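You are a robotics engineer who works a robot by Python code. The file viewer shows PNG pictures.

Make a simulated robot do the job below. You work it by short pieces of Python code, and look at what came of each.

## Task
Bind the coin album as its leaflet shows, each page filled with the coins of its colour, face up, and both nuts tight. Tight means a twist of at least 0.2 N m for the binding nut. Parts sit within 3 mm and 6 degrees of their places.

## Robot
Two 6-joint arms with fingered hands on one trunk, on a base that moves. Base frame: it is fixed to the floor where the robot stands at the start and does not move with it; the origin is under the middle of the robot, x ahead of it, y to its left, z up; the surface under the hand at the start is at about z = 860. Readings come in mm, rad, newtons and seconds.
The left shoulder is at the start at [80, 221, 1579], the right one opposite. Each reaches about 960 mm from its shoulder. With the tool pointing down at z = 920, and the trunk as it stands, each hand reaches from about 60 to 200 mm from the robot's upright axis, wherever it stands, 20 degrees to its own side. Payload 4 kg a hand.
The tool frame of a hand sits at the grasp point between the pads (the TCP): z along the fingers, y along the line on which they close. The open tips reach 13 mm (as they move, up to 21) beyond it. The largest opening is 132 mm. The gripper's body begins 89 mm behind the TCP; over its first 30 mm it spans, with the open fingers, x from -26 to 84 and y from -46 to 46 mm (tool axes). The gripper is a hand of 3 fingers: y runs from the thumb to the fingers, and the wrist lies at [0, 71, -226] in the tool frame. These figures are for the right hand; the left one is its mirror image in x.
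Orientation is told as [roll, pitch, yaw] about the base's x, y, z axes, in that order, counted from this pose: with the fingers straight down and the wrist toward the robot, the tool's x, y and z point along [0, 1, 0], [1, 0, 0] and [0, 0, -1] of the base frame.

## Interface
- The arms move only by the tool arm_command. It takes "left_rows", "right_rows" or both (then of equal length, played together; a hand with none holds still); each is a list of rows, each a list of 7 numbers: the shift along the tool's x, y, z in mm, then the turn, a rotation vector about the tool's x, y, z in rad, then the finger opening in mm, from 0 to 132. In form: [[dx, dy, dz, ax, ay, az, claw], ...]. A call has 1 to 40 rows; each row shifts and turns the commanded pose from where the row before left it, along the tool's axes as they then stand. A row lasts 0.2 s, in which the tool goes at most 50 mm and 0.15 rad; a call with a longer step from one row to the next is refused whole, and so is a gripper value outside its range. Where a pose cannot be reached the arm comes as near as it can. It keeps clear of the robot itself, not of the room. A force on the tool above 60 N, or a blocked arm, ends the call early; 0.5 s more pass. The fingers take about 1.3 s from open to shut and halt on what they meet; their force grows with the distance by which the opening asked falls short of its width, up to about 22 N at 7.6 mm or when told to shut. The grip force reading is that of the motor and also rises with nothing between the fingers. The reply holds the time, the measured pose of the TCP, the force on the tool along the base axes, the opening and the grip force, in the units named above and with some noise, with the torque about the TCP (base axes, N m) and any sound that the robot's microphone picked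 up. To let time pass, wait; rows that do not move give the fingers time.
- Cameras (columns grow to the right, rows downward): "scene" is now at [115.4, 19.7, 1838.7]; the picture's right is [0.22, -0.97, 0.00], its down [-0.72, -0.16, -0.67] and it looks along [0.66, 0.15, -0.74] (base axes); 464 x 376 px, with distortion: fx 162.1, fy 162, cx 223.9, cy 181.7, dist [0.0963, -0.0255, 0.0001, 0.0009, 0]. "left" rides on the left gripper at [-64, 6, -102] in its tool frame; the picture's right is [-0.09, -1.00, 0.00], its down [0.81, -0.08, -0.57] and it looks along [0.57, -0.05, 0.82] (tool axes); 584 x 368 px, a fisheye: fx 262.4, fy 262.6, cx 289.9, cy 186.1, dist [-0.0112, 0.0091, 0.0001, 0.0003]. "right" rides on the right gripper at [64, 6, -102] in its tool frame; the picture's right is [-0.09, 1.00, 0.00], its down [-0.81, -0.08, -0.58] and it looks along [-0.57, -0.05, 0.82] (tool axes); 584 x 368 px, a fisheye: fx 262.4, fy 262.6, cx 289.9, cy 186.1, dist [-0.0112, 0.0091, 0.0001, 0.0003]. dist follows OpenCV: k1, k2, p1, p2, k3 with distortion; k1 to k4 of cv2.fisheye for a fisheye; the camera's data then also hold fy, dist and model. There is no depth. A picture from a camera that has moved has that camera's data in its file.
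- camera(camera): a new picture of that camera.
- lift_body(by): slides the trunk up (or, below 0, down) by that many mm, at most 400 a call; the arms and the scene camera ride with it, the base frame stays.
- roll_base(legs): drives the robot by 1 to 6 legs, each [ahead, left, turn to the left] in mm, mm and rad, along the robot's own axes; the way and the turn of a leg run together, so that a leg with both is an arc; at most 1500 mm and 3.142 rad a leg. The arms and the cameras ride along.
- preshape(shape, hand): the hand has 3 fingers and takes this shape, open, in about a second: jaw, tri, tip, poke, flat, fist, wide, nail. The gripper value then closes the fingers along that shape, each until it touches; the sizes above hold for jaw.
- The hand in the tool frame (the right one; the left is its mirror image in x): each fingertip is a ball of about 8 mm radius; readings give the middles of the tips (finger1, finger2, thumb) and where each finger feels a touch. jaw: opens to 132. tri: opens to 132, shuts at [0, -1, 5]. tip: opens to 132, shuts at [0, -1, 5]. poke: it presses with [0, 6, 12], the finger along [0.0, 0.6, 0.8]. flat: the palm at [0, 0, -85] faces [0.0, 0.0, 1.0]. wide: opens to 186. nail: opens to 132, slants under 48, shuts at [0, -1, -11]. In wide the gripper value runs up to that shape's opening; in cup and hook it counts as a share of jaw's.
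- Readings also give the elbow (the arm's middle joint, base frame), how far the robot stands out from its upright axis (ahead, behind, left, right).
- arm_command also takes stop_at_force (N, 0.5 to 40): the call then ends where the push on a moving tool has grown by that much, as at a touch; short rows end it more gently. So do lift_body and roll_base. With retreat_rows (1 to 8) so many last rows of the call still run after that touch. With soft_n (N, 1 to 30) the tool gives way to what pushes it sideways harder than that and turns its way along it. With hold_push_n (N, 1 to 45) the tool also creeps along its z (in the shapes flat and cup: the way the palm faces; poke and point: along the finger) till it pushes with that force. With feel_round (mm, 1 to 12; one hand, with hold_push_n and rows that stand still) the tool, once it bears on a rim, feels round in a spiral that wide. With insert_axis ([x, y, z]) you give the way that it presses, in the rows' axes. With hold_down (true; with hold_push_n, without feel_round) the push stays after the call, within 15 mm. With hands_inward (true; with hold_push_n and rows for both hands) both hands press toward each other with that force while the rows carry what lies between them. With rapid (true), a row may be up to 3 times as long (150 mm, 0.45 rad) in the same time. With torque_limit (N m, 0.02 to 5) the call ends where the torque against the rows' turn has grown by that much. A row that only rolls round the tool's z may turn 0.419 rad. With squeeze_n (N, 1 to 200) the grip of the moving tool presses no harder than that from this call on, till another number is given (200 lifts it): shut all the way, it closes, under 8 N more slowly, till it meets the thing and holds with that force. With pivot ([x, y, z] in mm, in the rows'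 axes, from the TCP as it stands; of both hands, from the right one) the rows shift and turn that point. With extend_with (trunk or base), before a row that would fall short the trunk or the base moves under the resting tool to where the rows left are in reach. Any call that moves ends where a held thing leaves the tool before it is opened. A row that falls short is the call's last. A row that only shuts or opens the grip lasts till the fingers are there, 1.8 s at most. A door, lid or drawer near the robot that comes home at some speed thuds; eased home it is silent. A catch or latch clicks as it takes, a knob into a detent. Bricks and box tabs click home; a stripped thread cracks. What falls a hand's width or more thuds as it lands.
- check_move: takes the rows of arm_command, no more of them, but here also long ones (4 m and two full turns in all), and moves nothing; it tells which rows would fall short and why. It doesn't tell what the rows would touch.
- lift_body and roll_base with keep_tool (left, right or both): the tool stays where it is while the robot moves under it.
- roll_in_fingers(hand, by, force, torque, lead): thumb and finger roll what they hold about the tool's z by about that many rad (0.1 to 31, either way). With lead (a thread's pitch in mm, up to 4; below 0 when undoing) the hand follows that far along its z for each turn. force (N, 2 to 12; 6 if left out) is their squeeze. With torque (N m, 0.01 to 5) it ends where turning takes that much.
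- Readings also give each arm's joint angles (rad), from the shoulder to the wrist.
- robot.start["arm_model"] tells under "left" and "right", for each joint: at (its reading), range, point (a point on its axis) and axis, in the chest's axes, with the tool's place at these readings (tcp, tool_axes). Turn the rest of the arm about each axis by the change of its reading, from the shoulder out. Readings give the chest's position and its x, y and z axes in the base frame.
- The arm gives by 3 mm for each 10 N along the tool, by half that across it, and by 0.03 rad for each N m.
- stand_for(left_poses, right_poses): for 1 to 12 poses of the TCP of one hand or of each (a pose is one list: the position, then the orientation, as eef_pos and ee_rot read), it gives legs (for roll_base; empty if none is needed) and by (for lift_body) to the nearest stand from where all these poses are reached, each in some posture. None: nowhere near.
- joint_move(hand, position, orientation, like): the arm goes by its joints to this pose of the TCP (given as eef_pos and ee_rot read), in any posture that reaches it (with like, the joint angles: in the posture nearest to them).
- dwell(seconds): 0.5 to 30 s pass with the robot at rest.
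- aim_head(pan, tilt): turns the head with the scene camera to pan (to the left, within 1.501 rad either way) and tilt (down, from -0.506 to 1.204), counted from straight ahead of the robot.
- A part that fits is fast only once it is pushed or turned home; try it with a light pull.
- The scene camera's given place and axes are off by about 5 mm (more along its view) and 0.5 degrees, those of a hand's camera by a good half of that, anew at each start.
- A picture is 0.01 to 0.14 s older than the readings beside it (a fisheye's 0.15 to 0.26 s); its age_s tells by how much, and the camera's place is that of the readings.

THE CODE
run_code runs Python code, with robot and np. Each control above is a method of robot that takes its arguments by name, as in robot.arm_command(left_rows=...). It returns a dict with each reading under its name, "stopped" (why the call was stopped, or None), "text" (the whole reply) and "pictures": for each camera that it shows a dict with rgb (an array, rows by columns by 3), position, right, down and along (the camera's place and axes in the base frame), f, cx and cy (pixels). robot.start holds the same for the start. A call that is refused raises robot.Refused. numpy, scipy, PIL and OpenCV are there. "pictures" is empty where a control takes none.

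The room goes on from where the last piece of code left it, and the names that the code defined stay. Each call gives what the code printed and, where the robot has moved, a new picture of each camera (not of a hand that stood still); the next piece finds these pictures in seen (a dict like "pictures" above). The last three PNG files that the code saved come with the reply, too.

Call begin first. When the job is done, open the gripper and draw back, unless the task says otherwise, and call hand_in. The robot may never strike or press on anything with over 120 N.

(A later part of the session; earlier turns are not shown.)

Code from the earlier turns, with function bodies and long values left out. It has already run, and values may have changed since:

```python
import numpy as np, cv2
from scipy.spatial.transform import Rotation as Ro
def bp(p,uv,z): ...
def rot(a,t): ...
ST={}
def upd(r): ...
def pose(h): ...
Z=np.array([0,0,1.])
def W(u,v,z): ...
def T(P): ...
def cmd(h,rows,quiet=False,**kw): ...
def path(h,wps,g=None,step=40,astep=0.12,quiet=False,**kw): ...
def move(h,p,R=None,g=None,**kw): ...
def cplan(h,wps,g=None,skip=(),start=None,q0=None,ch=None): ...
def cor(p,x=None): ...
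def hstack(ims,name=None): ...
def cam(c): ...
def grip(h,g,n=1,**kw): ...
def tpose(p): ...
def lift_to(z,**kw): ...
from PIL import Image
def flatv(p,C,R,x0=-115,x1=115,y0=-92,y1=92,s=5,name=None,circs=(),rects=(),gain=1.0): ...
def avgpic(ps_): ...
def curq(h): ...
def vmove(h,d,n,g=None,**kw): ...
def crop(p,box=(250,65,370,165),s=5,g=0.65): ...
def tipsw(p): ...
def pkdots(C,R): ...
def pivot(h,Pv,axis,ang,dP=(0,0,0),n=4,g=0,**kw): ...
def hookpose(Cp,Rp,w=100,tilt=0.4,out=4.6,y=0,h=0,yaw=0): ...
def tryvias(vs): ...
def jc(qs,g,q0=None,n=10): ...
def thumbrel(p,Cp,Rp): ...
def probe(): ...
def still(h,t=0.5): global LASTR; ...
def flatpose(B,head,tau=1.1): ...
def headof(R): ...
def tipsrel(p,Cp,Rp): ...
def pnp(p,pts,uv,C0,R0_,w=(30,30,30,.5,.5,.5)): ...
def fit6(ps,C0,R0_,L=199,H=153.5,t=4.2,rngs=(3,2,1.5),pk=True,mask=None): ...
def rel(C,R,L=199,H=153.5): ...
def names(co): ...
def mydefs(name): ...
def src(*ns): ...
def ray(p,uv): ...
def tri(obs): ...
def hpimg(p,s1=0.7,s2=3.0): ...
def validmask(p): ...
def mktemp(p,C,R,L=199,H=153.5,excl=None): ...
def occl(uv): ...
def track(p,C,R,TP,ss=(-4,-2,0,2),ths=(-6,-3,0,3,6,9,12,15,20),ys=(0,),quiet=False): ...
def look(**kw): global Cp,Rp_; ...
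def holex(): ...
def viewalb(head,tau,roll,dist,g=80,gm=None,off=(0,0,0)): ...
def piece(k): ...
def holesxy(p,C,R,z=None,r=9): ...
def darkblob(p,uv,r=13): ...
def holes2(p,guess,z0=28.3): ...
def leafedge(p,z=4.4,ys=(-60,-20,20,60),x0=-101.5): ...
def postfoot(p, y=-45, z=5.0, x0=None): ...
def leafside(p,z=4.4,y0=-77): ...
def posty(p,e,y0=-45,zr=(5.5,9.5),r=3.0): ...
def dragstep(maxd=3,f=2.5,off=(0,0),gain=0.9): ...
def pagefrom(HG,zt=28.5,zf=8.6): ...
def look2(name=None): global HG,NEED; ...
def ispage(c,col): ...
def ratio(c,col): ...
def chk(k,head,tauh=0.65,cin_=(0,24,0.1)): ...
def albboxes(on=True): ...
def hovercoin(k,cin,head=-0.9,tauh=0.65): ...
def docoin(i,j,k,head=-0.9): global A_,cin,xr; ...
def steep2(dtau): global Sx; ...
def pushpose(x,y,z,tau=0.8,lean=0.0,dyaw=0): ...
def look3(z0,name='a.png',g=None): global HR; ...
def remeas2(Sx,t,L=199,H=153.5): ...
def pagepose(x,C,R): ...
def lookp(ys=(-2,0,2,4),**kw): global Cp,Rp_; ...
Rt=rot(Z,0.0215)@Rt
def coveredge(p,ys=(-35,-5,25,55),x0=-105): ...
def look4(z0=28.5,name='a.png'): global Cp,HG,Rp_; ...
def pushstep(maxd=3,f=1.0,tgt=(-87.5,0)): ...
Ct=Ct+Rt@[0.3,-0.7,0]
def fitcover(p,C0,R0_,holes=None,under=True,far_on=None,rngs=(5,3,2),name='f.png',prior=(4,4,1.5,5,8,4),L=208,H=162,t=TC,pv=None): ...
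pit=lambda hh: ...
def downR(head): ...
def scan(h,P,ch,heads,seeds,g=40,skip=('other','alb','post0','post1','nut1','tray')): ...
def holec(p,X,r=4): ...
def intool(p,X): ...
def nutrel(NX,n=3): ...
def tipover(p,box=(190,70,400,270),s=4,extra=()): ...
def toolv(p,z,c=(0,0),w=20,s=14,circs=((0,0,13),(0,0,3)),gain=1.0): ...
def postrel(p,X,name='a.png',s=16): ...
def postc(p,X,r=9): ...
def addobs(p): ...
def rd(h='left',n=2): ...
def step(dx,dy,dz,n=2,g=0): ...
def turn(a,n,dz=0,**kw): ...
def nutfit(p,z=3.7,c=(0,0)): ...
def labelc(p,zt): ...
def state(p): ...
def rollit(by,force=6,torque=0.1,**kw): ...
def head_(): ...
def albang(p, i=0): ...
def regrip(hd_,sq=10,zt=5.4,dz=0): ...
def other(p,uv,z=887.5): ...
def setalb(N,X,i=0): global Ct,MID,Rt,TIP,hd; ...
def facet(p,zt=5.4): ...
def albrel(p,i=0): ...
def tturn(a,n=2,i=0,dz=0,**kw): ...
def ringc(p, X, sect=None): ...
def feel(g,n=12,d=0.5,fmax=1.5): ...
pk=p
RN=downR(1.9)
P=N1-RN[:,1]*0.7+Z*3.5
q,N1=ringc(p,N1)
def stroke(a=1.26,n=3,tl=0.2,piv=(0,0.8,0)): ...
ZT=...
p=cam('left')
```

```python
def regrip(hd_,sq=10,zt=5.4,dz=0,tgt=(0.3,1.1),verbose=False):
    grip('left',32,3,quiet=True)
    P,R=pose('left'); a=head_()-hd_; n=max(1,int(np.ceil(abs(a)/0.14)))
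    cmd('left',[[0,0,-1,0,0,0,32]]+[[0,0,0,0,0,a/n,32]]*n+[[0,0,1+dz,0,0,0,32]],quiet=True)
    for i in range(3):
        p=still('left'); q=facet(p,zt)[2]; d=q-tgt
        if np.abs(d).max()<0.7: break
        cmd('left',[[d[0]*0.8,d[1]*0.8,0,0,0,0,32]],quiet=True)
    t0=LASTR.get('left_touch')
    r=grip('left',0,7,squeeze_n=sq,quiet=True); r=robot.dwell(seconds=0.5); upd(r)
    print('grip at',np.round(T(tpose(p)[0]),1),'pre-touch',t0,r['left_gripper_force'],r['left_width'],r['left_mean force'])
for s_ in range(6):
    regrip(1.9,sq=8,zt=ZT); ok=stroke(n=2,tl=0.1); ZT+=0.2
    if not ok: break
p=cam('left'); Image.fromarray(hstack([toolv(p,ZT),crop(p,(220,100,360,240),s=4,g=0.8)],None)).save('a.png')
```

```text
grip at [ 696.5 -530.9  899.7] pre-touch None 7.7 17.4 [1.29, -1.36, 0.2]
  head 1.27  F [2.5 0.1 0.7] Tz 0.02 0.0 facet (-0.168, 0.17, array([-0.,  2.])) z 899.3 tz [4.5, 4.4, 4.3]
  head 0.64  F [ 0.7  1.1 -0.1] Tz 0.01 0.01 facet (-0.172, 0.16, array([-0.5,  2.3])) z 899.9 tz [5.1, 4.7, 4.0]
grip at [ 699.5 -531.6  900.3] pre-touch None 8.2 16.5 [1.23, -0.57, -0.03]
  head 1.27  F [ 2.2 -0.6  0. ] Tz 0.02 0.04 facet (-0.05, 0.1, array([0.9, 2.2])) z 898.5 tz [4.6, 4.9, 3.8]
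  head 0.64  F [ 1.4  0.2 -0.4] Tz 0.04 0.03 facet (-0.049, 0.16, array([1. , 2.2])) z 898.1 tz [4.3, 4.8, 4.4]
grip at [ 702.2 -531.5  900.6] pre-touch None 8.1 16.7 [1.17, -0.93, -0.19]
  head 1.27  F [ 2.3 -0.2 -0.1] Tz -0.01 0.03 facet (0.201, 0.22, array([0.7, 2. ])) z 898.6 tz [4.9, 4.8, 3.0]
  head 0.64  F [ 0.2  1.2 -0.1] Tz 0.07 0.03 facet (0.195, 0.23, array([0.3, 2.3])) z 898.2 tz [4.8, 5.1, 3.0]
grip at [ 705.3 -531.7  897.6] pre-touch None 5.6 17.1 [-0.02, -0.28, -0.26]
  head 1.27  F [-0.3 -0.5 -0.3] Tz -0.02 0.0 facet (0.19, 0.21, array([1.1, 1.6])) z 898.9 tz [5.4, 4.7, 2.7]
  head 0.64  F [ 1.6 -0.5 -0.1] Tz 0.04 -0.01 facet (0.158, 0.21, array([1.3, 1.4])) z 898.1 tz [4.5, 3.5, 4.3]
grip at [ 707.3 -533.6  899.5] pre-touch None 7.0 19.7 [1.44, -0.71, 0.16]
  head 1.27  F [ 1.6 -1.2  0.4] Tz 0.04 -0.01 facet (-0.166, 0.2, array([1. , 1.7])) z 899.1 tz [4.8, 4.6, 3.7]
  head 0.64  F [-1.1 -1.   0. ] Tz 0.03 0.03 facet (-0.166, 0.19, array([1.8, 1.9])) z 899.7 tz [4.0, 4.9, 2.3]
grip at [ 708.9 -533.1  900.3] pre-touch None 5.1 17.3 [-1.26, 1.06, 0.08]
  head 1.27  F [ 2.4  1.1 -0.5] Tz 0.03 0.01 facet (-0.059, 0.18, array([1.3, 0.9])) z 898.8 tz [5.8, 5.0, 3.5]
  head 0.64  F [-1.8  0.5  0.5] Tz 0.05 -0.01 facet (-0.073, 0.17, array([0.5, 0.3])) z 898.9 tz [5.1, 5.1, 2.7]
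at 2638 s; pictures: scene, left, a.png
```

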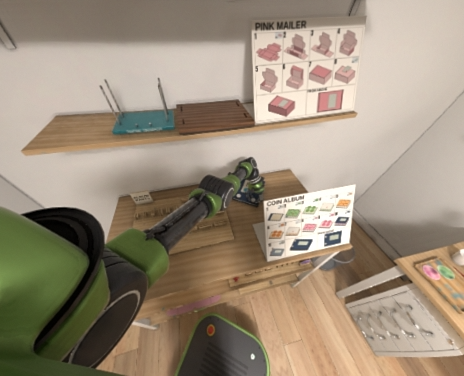

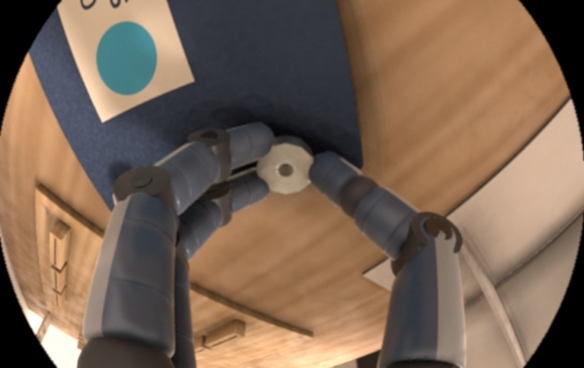

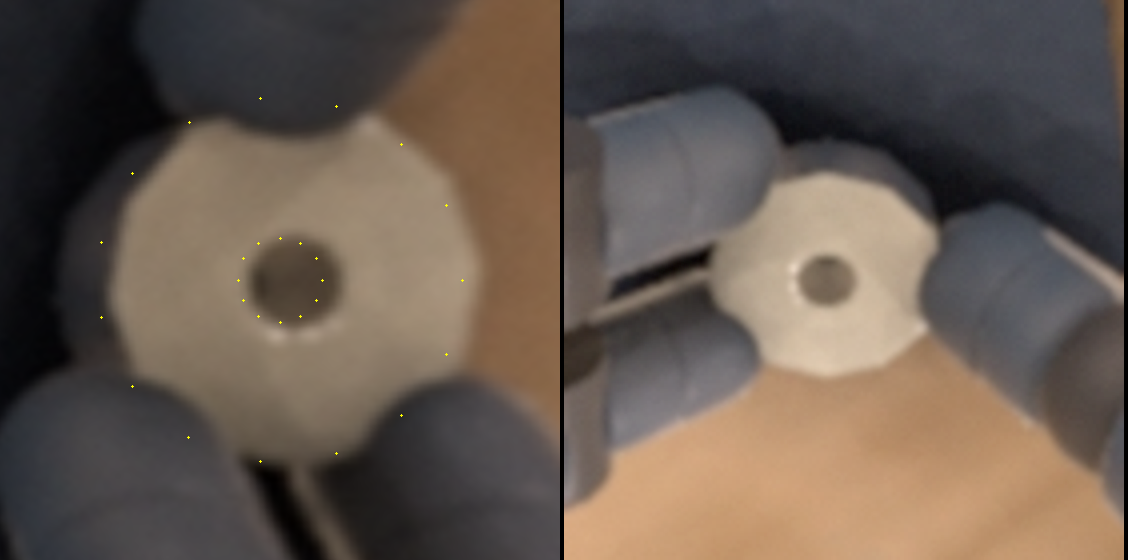

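```python
vmove('left',W(-24,4,0),12,g=0,stop_at_force=8)
p=still('left'); print(T(tpose(p)[0]))
def stroke(a=1.26,n=2,tl=0.2,piv=(0.3,1.1,0),shift=(0,0,0)):
    for k in range(n):
        R=pose('left')[1]; m=4; rows=[list((R@rot([0,0,1],a/n/m*j)).T@W(*shift)/n/m)+[0,0,a/n/m,0] for j in range(m)]
        r=cmd('left',rows,quiet=True,torque_limit=tl,pivot=list(piv)); T0=r['left_wrist_torque'][2]
        r2=robot.dwell(seconds=0.5); upd(r2); R=pose('left')[1]; p=cam('left')
        print('  head',round(head_(),2),(r['stopped'] or '')[:40],'F',np.round(R.T@r2['left_mean force'],1),'Tz',T0,r2['left_wrist_torque'][2],'facet',facet(p,ZT),'z',round(tpose(p)[0][2],1),'tz',[t and t[2] for t in (r2.get('left_touch') or [])])
        if r['stopped'] or abs((R.T@r2['left_mean force'])[2])>6: return False
    return True
ZT=3.7
for s_ in range(5):
    regrip(1.9,sq=8,zt=ZT,tgt=(0,0.8)); ok=stroke(n=2,tl=0.1,shift=(-1.5,0.3,0)); ZT+=0.15
    if not ok: break
p=cam('left'); Image.fromarray(hstack([toolv(p,ZT),crop(p,(220,100,360,240),s=4,g=0.8)],None)).save('a.png')
```

```text
t=2640.7 left T=[ 687.2 -526.7  897.8] rpy=[-0.004, 0.001, 0.641] F=[ 3.3 -0.6  1. ] w=16.8 gf=8.1  left_touch=[[-6.4, 11.3, 5.7], [7.6, 10.9, 4.7], [-1.0, -9.8, 4.0]]
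[ 684.18 -528.37  899.89]
grip at [ 687.4 -529.7  899.2] pre-touch None 7.8 19.4 [0.04, 0.97, -0.1]
  head 1.27  F [-0.7 -0.1  0. ] Tz -0.01 0.05 facet (0.144, 0.16, array([-0.4,  0.6])) z 898.6 tz [4.7, 5.0, 2.5]
  head 0.64  F [-0.9  1.5  0.2] Tz 0.03 0.03 facet (0.124, 0.17, array([-0.6,  0.9])) z 898.6 tz [4.4, 5.4, 3.4]
grip at [ 686.  -530.4  899.6] pre-touch None 5.3 11.3 [-0.85, -0.58, 0.16]
  head 1.27  F [-0.1  0.7 -0.2] Tz 0.04 0.03 facet (nan, nan, array([-0.9,  0.3])) z 899.7 tz [5.5, 4.4, 3.1]
  head 0.64  F [-0.7  1.1 -0.1] Tz 0.03 0.04 facet (nan, nan, array([-0.9,  0.5])) z 898.5 tz [4.8, 4.8, 2.1]
grip at [ 684.  -530.9  900.3] pre-touch None 5.7 17.5 [-1.03, 0.42, -0.24]
  head 1.27  F [-1.4  1.4  0.2] Tz -0.03 0.01 facet (-0.013, 0.14, array([-0.8,  0.8])) z 898.1 tz [6.7, 5.0, 4.4]
  head 0.64  F [-0.2  1.9  0.2] Tz 0.04 0.07 facet (nan, nan, array([0.1, 1.5])) z 899.3 tz [5.0, 3.5, 2.8]
grip at [ 683.5 -532.7  897.9] pre-touch None 6.2 19.3 [0.2, -0.57, 0.18]
  head 1.27  F [ 2.3  1.2 -0. ] Tz 0.02 0.02 facet (-0.124, 0.17, array([-1.3,  1.1])) z 899.4 tz [5.9, 4.4, 3.5]
  head 0.64  F [ 0.2  1.7 -0.5] Tz 0.0 0.03 facet (-0.118, 0.14, array([-2.2,  1.3])) z 899.2 tz [5.3, 5.1, 4.4]
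grip at [ 684.1 -533.8  899.2] pre-touch None 5.7 17.1 [-0.19, 0.41, -0.09]
  head 1.28  F [-1.7  1.1 -0.2] Tz 0.02 0.03 facet (0.096, 0.09, array([0.1, 0.9])) z 899.7 tz [5.7, 5.7, 3.2]
  head 0.65  F [0.1 1.2 0.2] Tz 0.02 0.06 facet (0.036, 0.15, array([0.5, 1.1])) z 899.3 tz [4.9, 5.2, 2.3]
at 2709 s; pictures: scene, left, a.png
```

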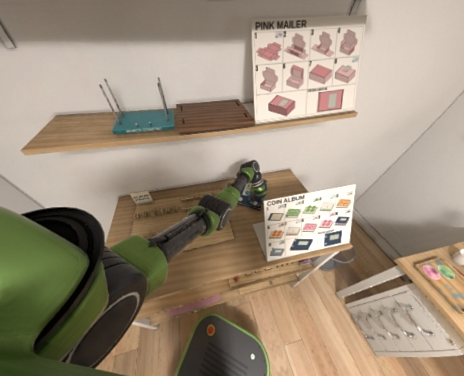

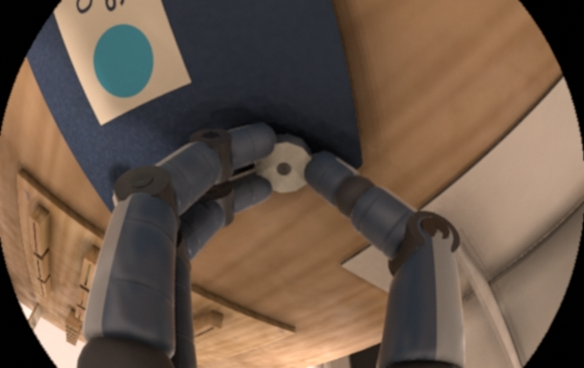

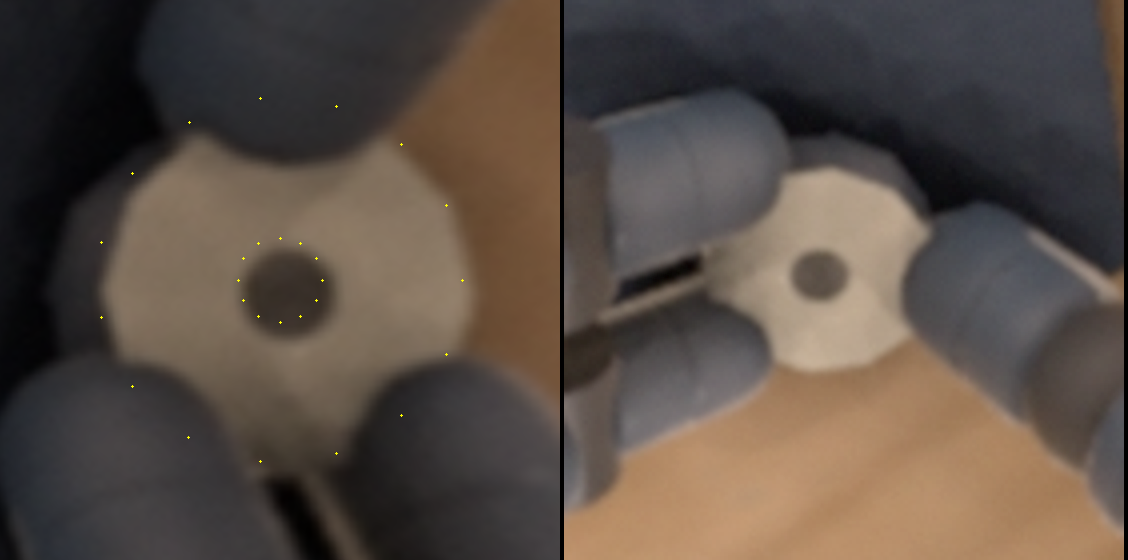

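```python
def regrip2(hd_,sq,zt,tgt=(0,0.8),back=0.3):
    grip('left',32,3,quiet=True)
    a=head_()-hd_; n=max(1,int(np.ceil(abs(a)/0.14)))
    cmd('left',[[0,0,-2,0,0,0,32]]+[[0,0,0,0,0,a/n,32]]*n+[[0,0,1,0,0,0,32]],quiet=True)
    P,R=pose('left'); dv=Ro.from_matrix(R.T@downR(head_())).as_rotvec()
    if np.abs(dv[:2]).max()>0.012: cmd('left',[[0,0,0,dv[0],dv[1],0,32]],quiet=True)
    feel(32,n=14,d=0.6)
    if back: cmd('left',[[0,0,-back,0,0,0,32]],quiet=True)
    for i in range(3):
        p=still('left'); q=facet(p,zt)[2]; d=q-tgt
        if np.abs(d).max()<0.7: break
        cmd('left',[[d[0]*0.8,d[1]*0.8,0,0,0,0,32]],quiet=True)
    t0=LASTR.get('left_touch')
    r=grip('left',0,7,squeeze_n=sq,quiet=True); r=robot.dwell(seconds=1.0); upd(r)
    print('grip at',np.round(T(tpose(p)[0]),1),q,'pre-touch',t0,r['left_gripper_force'],r['left_width'],r['left_mean force'],r['left_fingertips'],r.get('left_touch'))
ZT=3.5
regrip2(1.9,10,ZT); p0=cam('left'); ok=stroke(n=3,tl=0.15)
p=cam('left'); Image.fromarray(hstack([toolv(p0,ZT),toolv(p,ZT)],None)).save('a.png')
```

```text
touch 4 None 1.79 [ 681.6  -535.44  898.37]
grip at [ 683.5 -534.9  898.9] [-0.8  0. ] pre-touch None 10.0 14.8 [-0.41, 0.23, 0.05] [[-12.1, 14.2, 4.9], [11.9, 14.4, 4.9], [-0.6, -13.8, 2.7]] [[-8.8, 12.8, 5.4], [8.6, 10.1, 5.3], [-1.2, -11.1, 2.4]]
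  head 1.48  F [ 2.8  0.5 -0. ] Tz 0.03 -0.01 facet (0.053, 0.04, array([0.3, 1.5])) z 897.0 tz [5.3, 4.6, 3.8]
  head 1.06  F [0.6 0.2 0.4] Tz 0.0 0.05 facet (0.023, 0.09, array([-0.1,  1. ])) z 897.9 tz [4.5, 4.2, 3.1]
  head 0.63  F [-0.8 -1.2  0.2] Tz 0.04 -0.01 facet (nan, nan, array([0. , 1.2])) z 898.5 tz [4.0, 4.1, 3.1]
at 2729 s; pictures: scene, left, a.png
```

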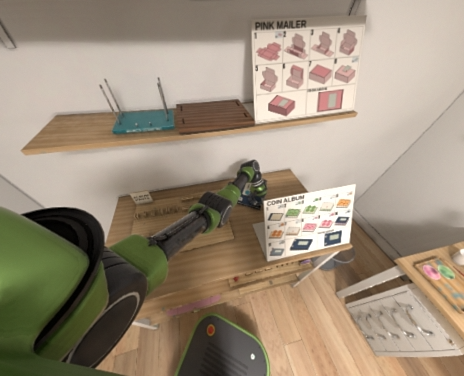

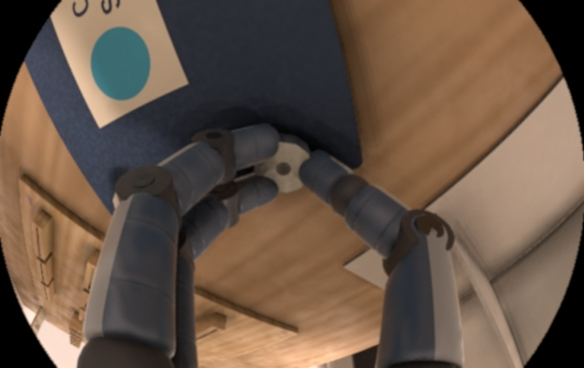

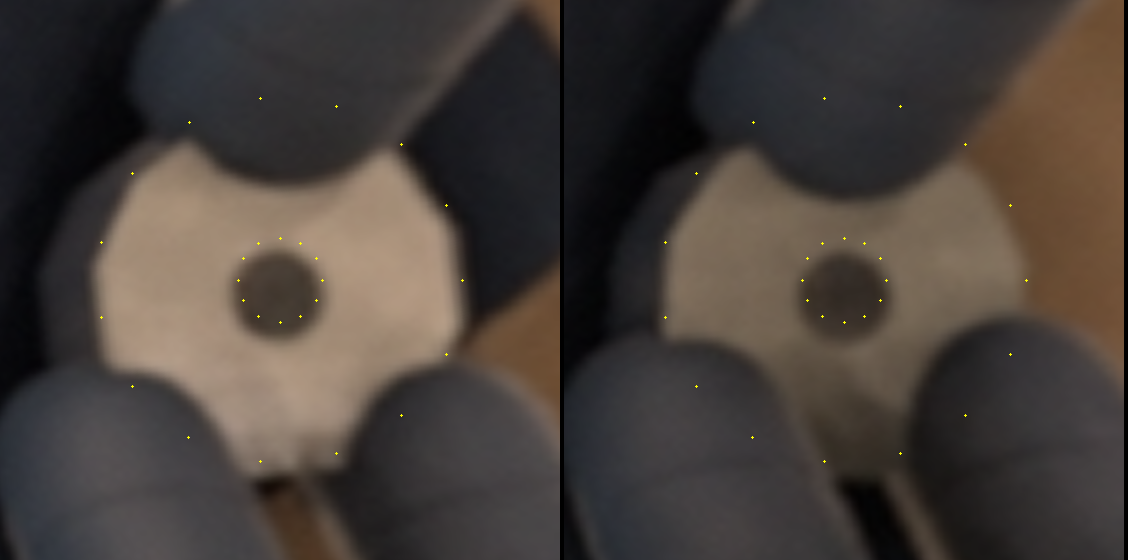

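```python
r=robot.dwell(seconds=1.0); upd(r); print(r['left_fingertips'],r.get('left_touch'),r['left_width'],r['left_gripper_force'],r['left_mean force'])
grip('left',34,3,quiet=True)
p=still('left'); p1=avgpic([cam('left') for _ in range(3)]); print(facet(p1,ZT),T(tpose(p1)[0]))
cmd('left',[[0,0,-7,0,0,0,34]]*4,quiet=True)
cmd('left',[[0,0,0,0,0,-0.12,34]]*9,quiet=True)
still('left'); p=avgpic([cam('left') for _ in range(3)])
Image.fromarray(p['rgb']).resize((584*2,368*2),Image.BICUBIC).save('l.png'); Image.fromarray(toolv(p1,ZT)).save('a.png')
```

```text
[[-11.7, 12.5, 3.7], [11.8, 11.0, 3.6], [-0.3, -13.3, 3.0]] [[-9.6, 9.8, 3.8], [8.8, 8.7, 4.0], [-0.2, -9.4, 2.6]] 11.4 7.3 [0.23, -1.78, 0.24]
(-0.172, 0.17, array([-0.6,  0.8])) [ 683.88 -535.24  898.97]
at 2737 s; pictures: scene, left, l.png, a.png
```

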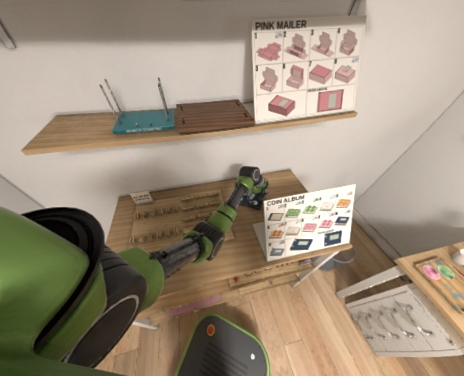

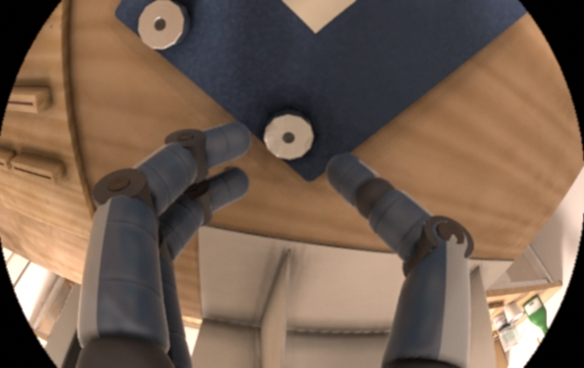

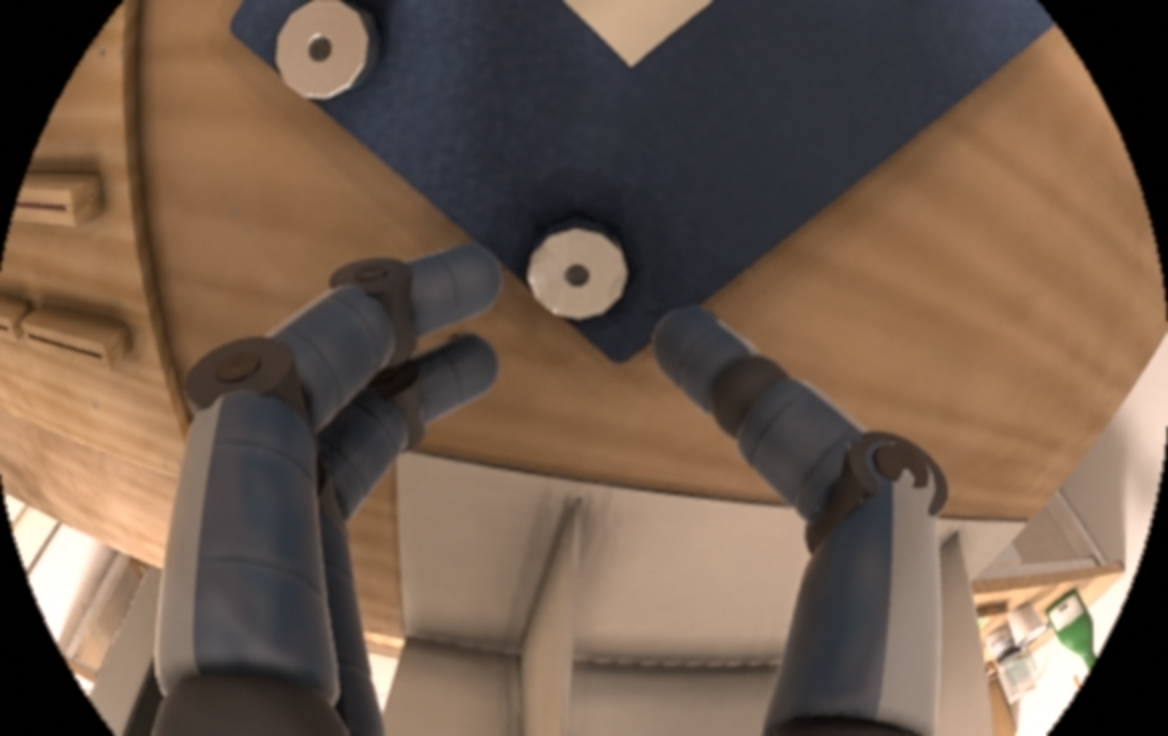

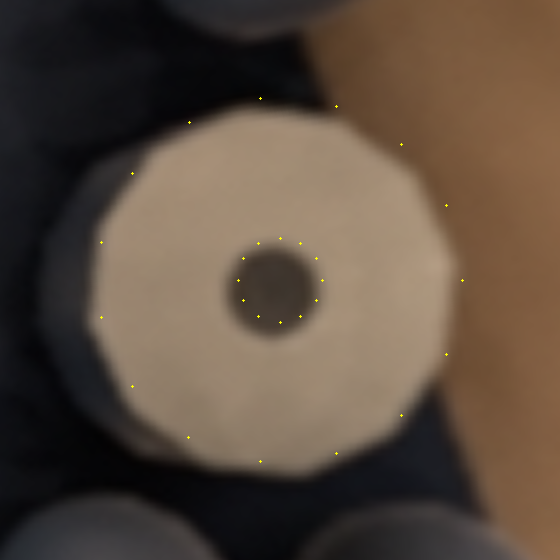

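```python
def holes2(p,uvs):
    pc=cor(p); out=[]
    for uv in uvs:
        X=np.array(bp(pc,np.array(uv,float),894)).reshape(-1)[:3]; _,u=holec(p,X,r=5); out.append(u)
    return pc,out
pc,hs=holes2(p,[(160,24),(288,137)]); Xs=[np.array(bp(pc,u,894.)).reshape(-1)[:3] for u in hs]; print(T(Xs[0]),T(Xs[1]),np.linalg.norm(Xs[0]-Xs[1]))
setalb(Xs[0],Xs[1])
RN=downR(1.0+0.25); mid=Ct+Rt@[-87.5,0,0]; mid[2]=0; views=[]
for dx,dz in ((50,945),(-12,945)):
    P=mid+Z*dz+RN[:,0]*dx
    res=cplan('left',[(P,RN)],g=100,skip=()); print(res['clear'],res['margin'],res['err']); assert res['clear'][0]>15 and res['err']<1
    move('left',P,RN,g=100,quiet=True); grip('left',100,1,quiet=True); still('left'); views.append(avgpic([cam('left') for _ in range(3)]))
Image.fromarray(hstack([flatv(v,Ct+Z*18.5,Rt,-112,0,-90,90,s=5,rects=[(208,162)],circs=[(-87.5,45,3),(-87.5,-45,3)],gain=1.3) for v in views],None)).save('a.png')
```

```text
[ 733.46 -459.21  894.  ] [ 684.86 -536.22  894.  ] 91.05956625495696
album centre [ 783.4 -544.   864.8] a 1.008
(33.6, 'alb', 0) 0.42 0.0
(42.6, 'post1', 2) 0.44 0.0
at 2742 s; pictures: scene, left, a.png
```

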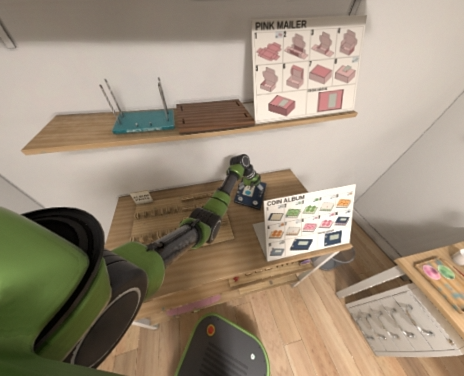

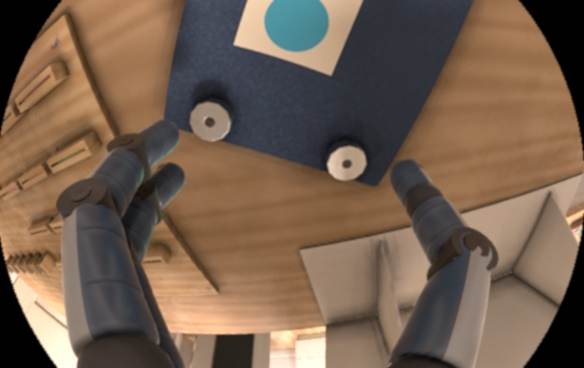

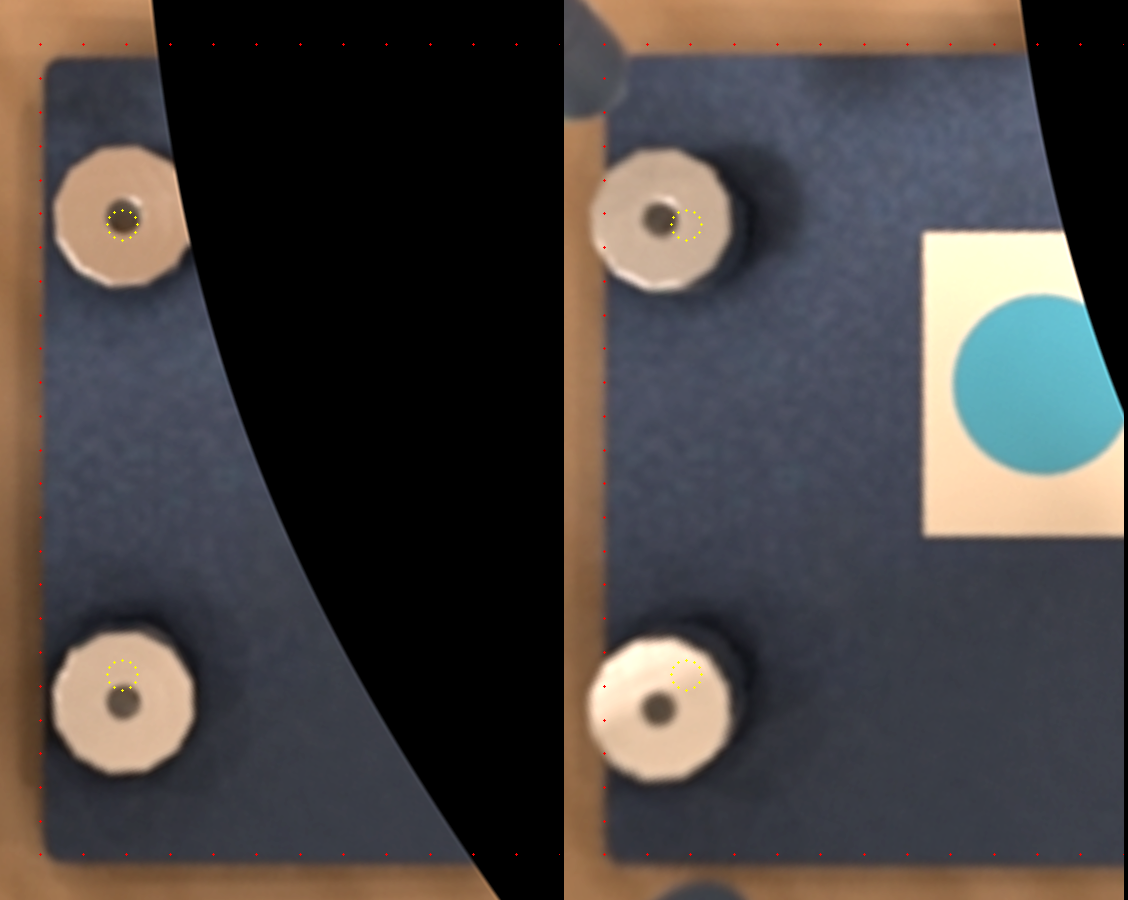

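```python
upd(robot.preshape(shape='tip',hand='left')); grip('left',34,2,quiet=True)
def tonut(i,hd_,zt=4.0,ztop=894.5):
    N=Ct+Rt@[-87.5,(45,-45)[i],0]; N[2]=ztop; RN=downR(hd_); P=N-RN[:,1]*0.8+Z*22
    P0,R0_=pose('left'); wps=[(np.r_[P0[:2],max(P0[2],925)],R0_),(np.r_[P[:2],max(P0[2],925)],RN),(P,RN)]
    res=cplan('left',wps,g=34,skip=('alb','post0','post1')); assert res['clear'][0]>15 and res['err']<1,res
    path('left',wps,g=34,quiet=True,step=20)
    p=still('left'); q,N=ringc(p,N)
    cmd('left',[[q[0]/3,(q[1]-0.8)/3,(q[2]-zt-2.5)/3,0,0,0,34]]*3,quiet=True)
    p=still('left'); print(facet(p,zt+2.5))
tonut(1,1.9)
ZT=4.0
regrip2(1.9,10,ZT); p0=cam('left'); ok=stroke(n=3,tl=0.15); print(ST['left_width'])
p=cam('left'); Image.fromarray(hstack([toolv(p0,ZT),toolv(p,ZT)],None)).save('a.png')
```

```text
ring [-3.49  1.01 23.72] R 13.06 T [ 685.6 -535.2  894.5]
(0.047, 0.18, array([0.6, 0.7]))
touch 7 [None, None, [-0.2, -26.3, 15.1]] 2.05 [ 686.54 -536.66  899.12]
grip at [ 686.5 -536.7  899.1] [0.1 1.1] pre-touch [None, None, [0.8, -27.2, 15.4]] 10.6 9.8 [0.59, 1.08, 1.16] [[-12.6, 10.6, 5.1], [12.3, 10.2, 4.7], [-0.2, -12.6, 3.1]] [[-10.1, 10.2, 4.9], [9.8, 8.1, 4.9], [0.0, -10.2, 2.7]]
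  head 1.48  F [ 0.2  0.3 -0.8] Tz -0.01 0.02 facet (nan, nan, array([0.4, 0.9])) z 897.7 tz [4.7, 4.6, 3.4]
  head 1.06  F [ 0.5  0.2 -0. ] Tz 0.03 -0.01 facet (nan, nan, array([0.9, 1. ])) z 899.0 tz [5.2, 5.3, 3.0]
  head 0.64  F [ 0.8  1.2 -1.5] Tz 0.01 0.01 facet (nan, nan, array([0.5, 1.1])) z 899.2 tz [5.0, 6.0, 2.8]
9.7
at 2768 s; pictures: scene, left, a.png
```

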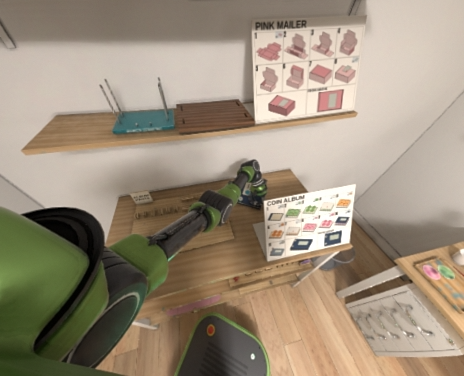

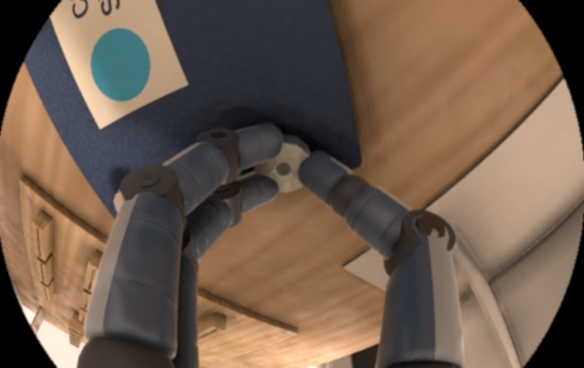

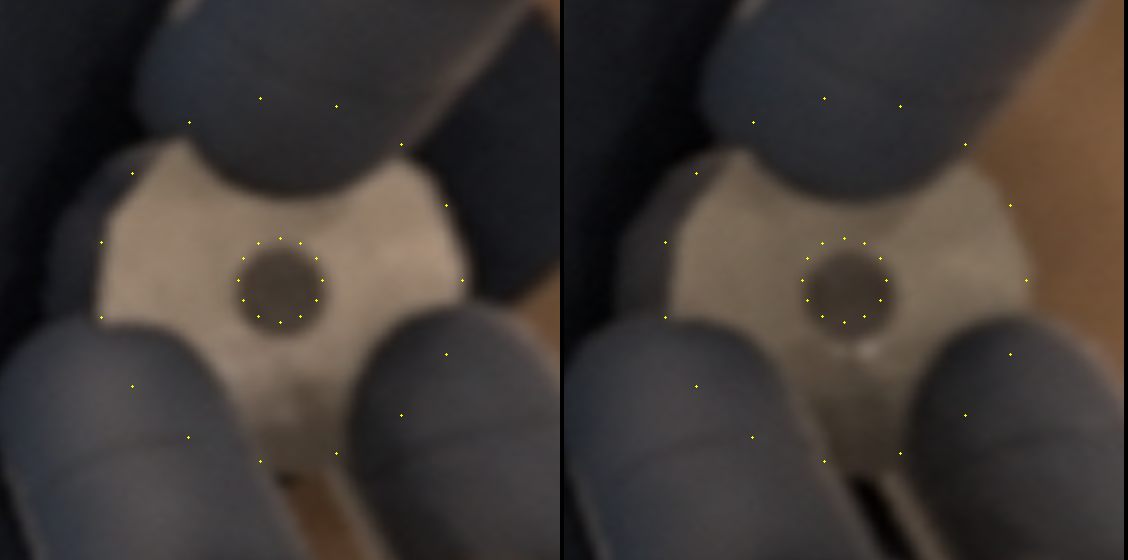

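```python
for s_ in range(4):
    regrip2(1.9,5,ZT,back=0.6); ok=stroke(n=2,tl=0.1); print('  w',ST['left_width'])
    if not ok: break
p=cam('left'); Image.fromarray(hstack([toolv(p,ZT),crop(p,(220,100,360,240),s=4,g=0.8)],None)).save('a.png')
```

```text
touch 2 None 1.86 [ 685.58 -538.84  898.58]
grip at [ 688.  -539.9  897.9] [-0.2  1.1] pre-touch None 4.8 8.8 [0.06, 0.24, 1.32] [[-12.7, 11.6, 4.3], [12.3, 10.5, 4.7], [-0.5, -13.7, 4.6]] [[-9.6, 10.1, 5.4], [9.2, 9.2, 5.6], [-0.1, -10.6, 3.9]]
  head 1.27  F [ 1.1  0.6 -0. ] Tz 0.03 0.02 facet (nan, nan, array([0. , 1.4])) z 897.0 tz [5.4, 5.0, 3.8]
  head 0.64  F [-0.6  0.7 -1.5] Tz 0.0 0.02 facet (nan, nan, array([-0.7,  1.6])) z 899.0 tz [4.8, 4.9, 4.1]
  w 8.8
touch 4 None 2.36 [ 686.43 -537.7   898.13]
grip at [ 690.4 -537.4  898. ] [-1.   2.6] pre-touch [None, None, [-0.6, -27.4, 14.1]] 5.2 2.5 [-2.44, -1.04, 5.08] [[-12.5, 12.2, 4.9], [12.5, 3.2, 4.4], [0.4, -6.2, 1.9]] [[-13.4, 9.0, 8.1], None, None]
  head 1.58 stopped in row 4 (left hand): the held t F [ 1.   0.1 -1. ] Tz -0.02 0.0 facet (nan, nan, array([-1.4,  1.3])) z 897.4 tz []
  w 0.1
at 2802 s; pictures: scene, left, a.png
```

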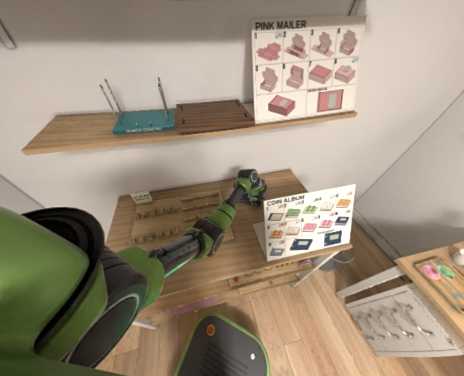

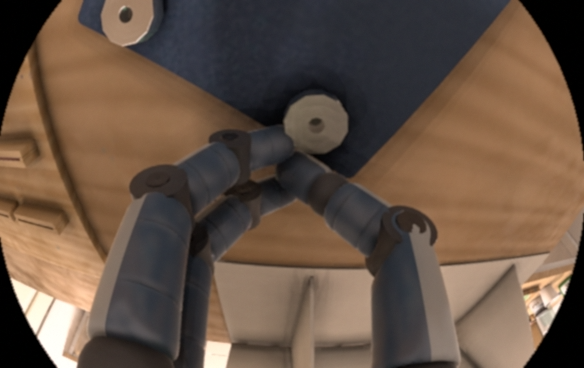

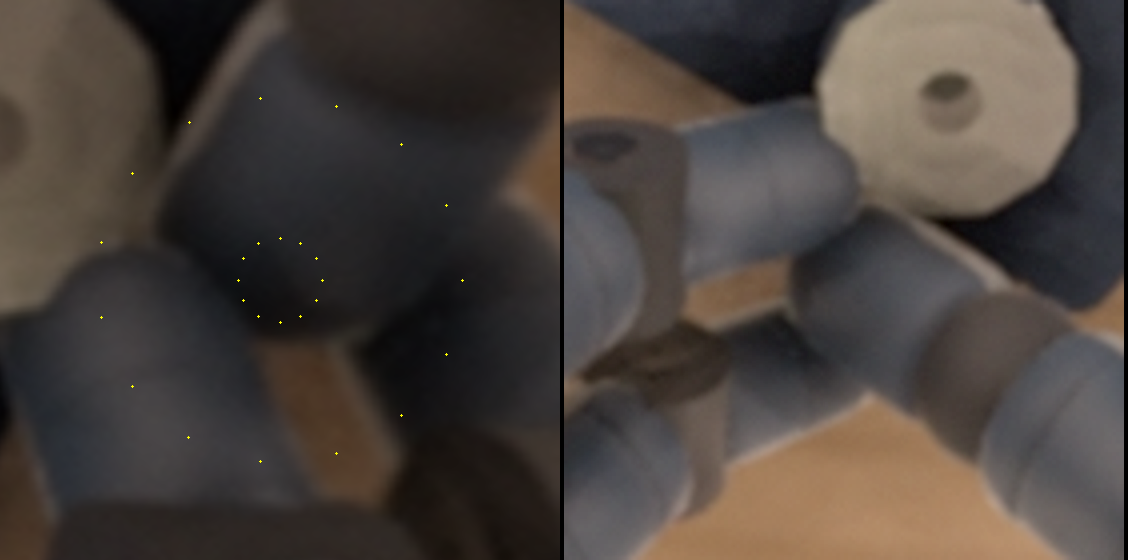

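```python
r=robot.dwell(seconds=1.0); upd(r); print(r['text'][:600])
p=avgpic([cam('left') for _ in range(3)]); pc=cor(p); print(T(tpose(p)[0]))
for nm,uv,z in (('nut0',(125,15),894.5),('nut1',(316,125),894.5),('corner',(356,176),883),('corner0',(78,20),883)):
    print(nm,T(np.array(bp(pc,np.array(uv,float),z)).reshape(-1)[:3]))
print('model',[T(Ct+Rt@[x,y,0]) for x,y in ((-87.5,45),(-87.5,-45),(-104,-81),(-104,81))])
Image.fromarray(crop(p,(230,60,400,220),s=6,g=0.8)).save('a.png')
```

```text
t: 2803.0
left_eef_pos: [871.4, -37.0, 895.8]
left_ee_rot: [0.004, -0.001, 2.193]
left_contact_force: [1.0, 0.1, -0.2]
left_mean force: [-0.8, -0.54, 0.75]
left_wrist_torque: [0.0, 0.0, -0.01]
left_width: 0.1
left_gripper_force: 4.8
left_shape: tip
left_fingertips: [[-12.5, 5.2, 2.8], [11.7, -0.3, 2.1], [0.1, -1.8, 1.9]]
left_touch: [[-12.1, 0.7, 2.9], -, -]
left_joint angles: [-0.126, 0.623, 0.0, 1.07, 0.522, -1.223, 2.265]
left_elbow: [488.3, 65.5, 1119.5]
right_eef_pos: [285.6, -631.7, 926.4]
right_ee_rot: [-0.124, -0.042, 0.65]
right_contact_force: [0.0, -0.1, 0.1]
right_mean force: [0.1, 
[ 688.13 -534.89  895.91]
nut0 [ 754.3  -466.71  894.5 ]
nut1 [ 710.75 -544.73  894.5 ]
corner [ 681.68 -570.58  883.  ]
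corner0 [ 757.68 -430.04  883.  ]
model [array([ 733.46, -459.21,  864.8 ]), array([ 685.43, -535.32,  864.8 ]), array([ 652.26, -556.96,  864.8 ]), array([ 738.71, -419.96,  864.8 ])]
at 2803 s; pictures: scene, a.png
```

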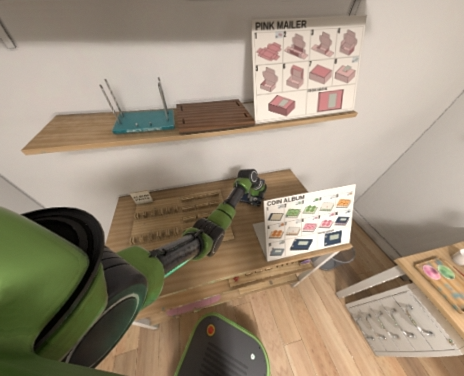

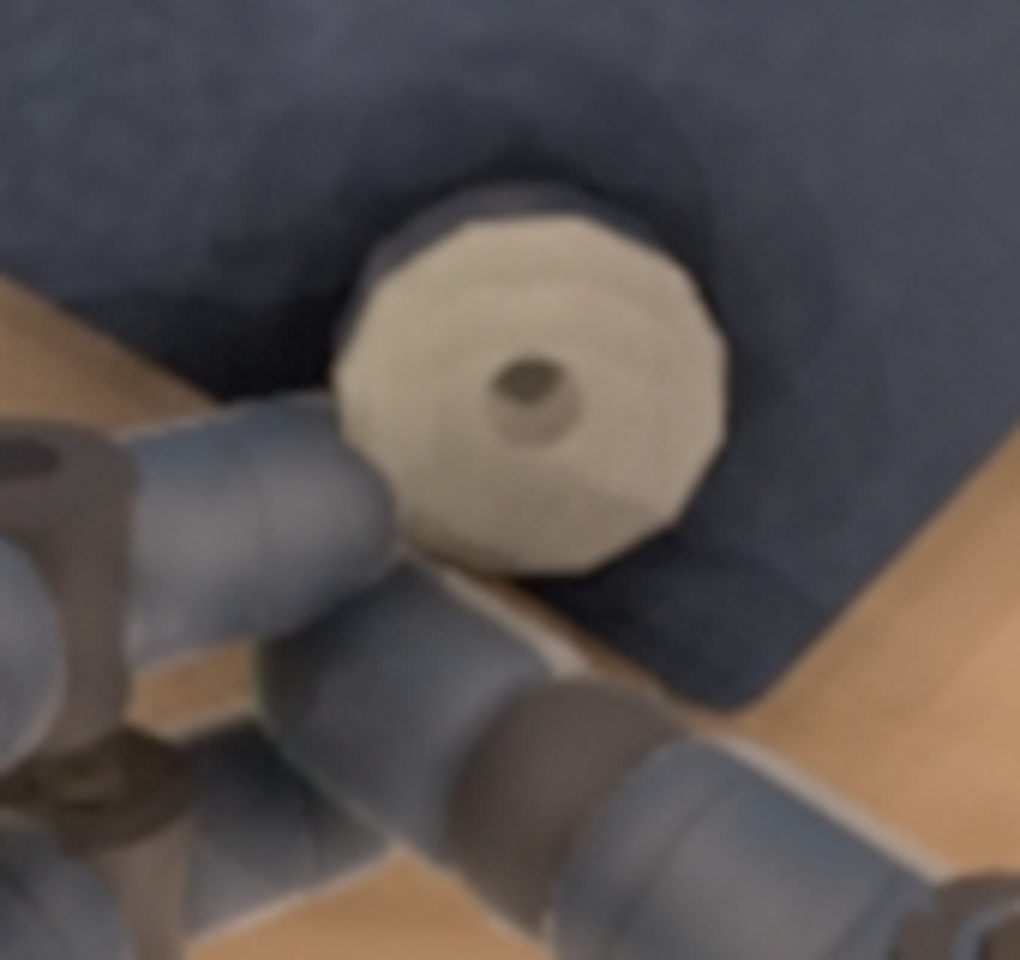

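```python
cmd('left',[[1,0.5,-2,0,0,0,0]]*2+[[0,0,-9,0,0,0,0]]*4,quiet=True)
grip('left',60,3,quiet=True)
setalb(W(754.3,-466.7,894),W(710.75,-544.7,894))
def albfix(hd_=1.3,dx=-5,z=945,g=100):
    RN=downR(hd_); mid=Ct+Rt@[-87.5,0,0]; mid[2]=0; P=mid+Z*z+RN[:,0]*dx
    res=cplan('left',[(P,RN)],g=g,skip=()); assert res['clear'][0]>12 and res['err']<1,res
    move('left',P,RN,g=g,quiet=True); grip('left',g,1,quiet=True); still('left'); p=avgpic([cam('left') for _ in range(3)])
    Ns=[]
    for y in (45,-45):
        N=Ct+Rt@[-87.5,y,0]; N[2]=894.5; pc,uv=holec(p,N,r=4); Ns.append(np.array(bp(pc,uv,894.5)).reshape(-1)[:3])
    print(T(Ns[0]),T(Ns[1]),round(np.linalg.norm(Ns[0]-Ns[1]),1)); setalb(*Ns); print('corners',np.round([T(Ct+Rt@[a*104,b*81,0])[:2] for a in (-1,1) for b in (-1,1)]).tolist()); return p
p=albfix()
Image.fromarray(p['rgb']).resize((584*2,368*2),Image.BICUBIC).save('l.png')
```

```text
album centre [ 808.8 -548.6  864.8] a 1.062
[ 753.76 -466.36  894.5 ] [ 709.91 -544.92  894.5 ] 90.0
album centre [ 808.2 -548.3  864.8] a 1.062
corners [[678.0, -568.0], [757.0, -427.0], [860.0, -670.0], [939.0, -528.0]]
at 2808 s; pictures: scene, left, l.png
```

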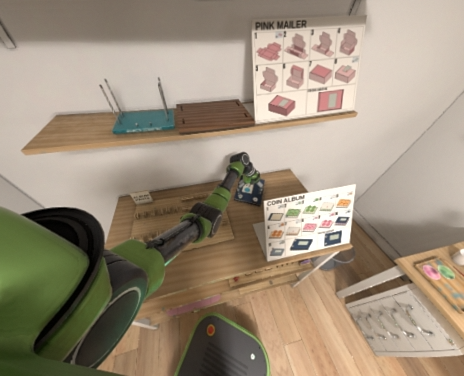

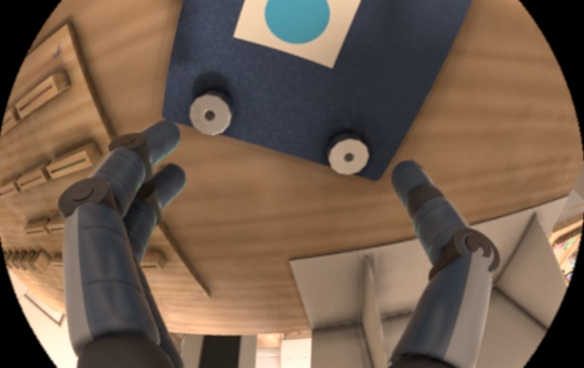

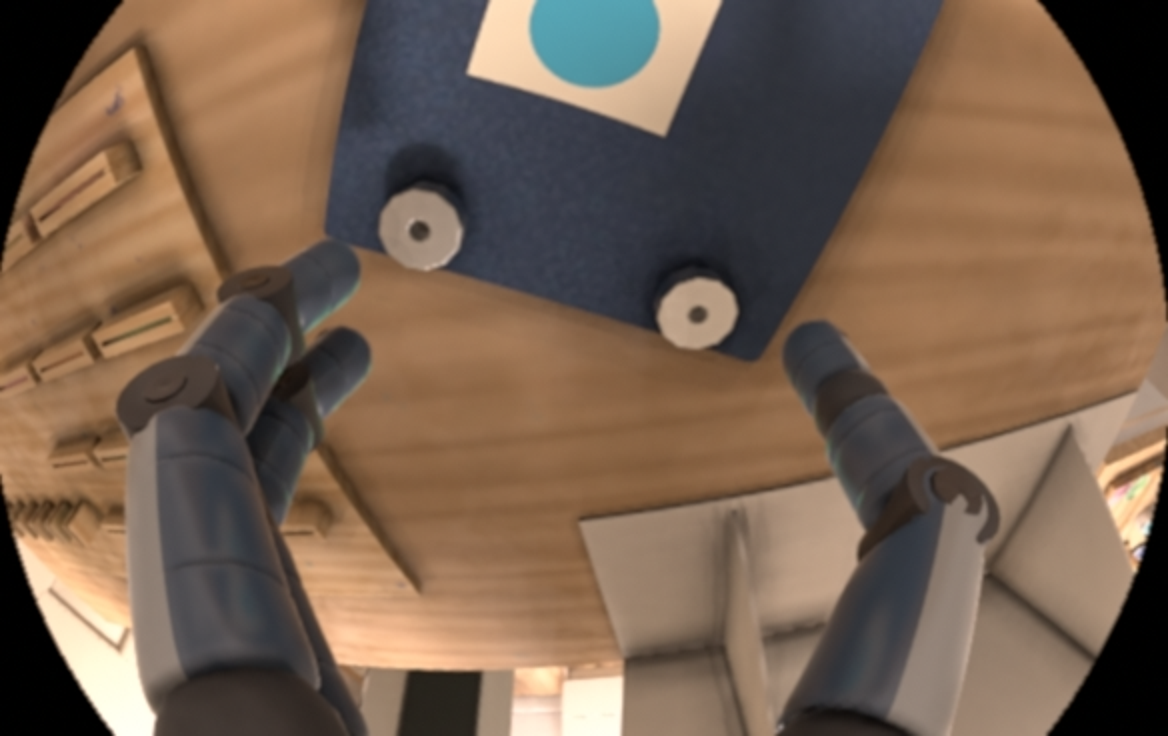

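```python
grip('left',34,2,quiet=True)
tonut(1,1.7,zt=3.0)
def centre(zt,tgt=(0,0.8),g=34,tol=0.6):
    for i in range(4):
        p=still('left'); q=facet(p,zt)[2]; d=q-tgt
        if np.abs(d).max()<tol: break
        cmd('left',[[d[0]*0.8,d[1]*0.8,0,0,0,0,g]],quiet=True)
    print('centred',q,np.round(T(tpose(p)[0]),1),facet(p,zt)); return p
def hold(sq,n=8):
    r=grip('left',0,n,squeeze_n=sq,quiet=True)
    for i in range(2):
        r=robot.dwell(seconds=1.0); upd(r); print('  gf',r['left_gripper_force'],'w',r['left_width'],'F',r['left_mean force'],r['left_fingertips'],r.get('left_touch'))
p0=centre(5.0)
hold(5); p=cam('left')
Image.fromarray(hstack([toolv(p0,5),toolv(p,5)],None)).save('a.png')
```

```text
ring [-0.17  1.35 23.76] R 13.02 T [ 710.4 -544.9  894.5]
(0.198, 0.19, array([-0.8,  0.9]))
centred [0.2 1.1] [ 711.1 -546.5  899.7] (0.19, 0.19, array([0.2, 1.1]))
  gf 4.6 w 19.3 F [0.33, -0.4, 0.04] [[-11.5, 16.9, 4.7], [12.1, 17.7, 4.8], [-0.3, -17.6, 4.0]] [[-8.1, 11.7, 5.6], [9.1, 11.1, 5.2], [-1.4, -11.2, 3.6]]
  gf 4.7 w 19.3 F [0.26, -0.18, 0.12] [[-11.5, 16.9, 4.7], [12.1, 17.7, 4.8], [-0.3, -17.6, 4.0]] [[-8.2, 11.8, 5.3], [9.3, 10.7, 4.8], [-1.9, -10.7, 3.9]]
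at 2820 s; pictures: scene, left, a.png
```

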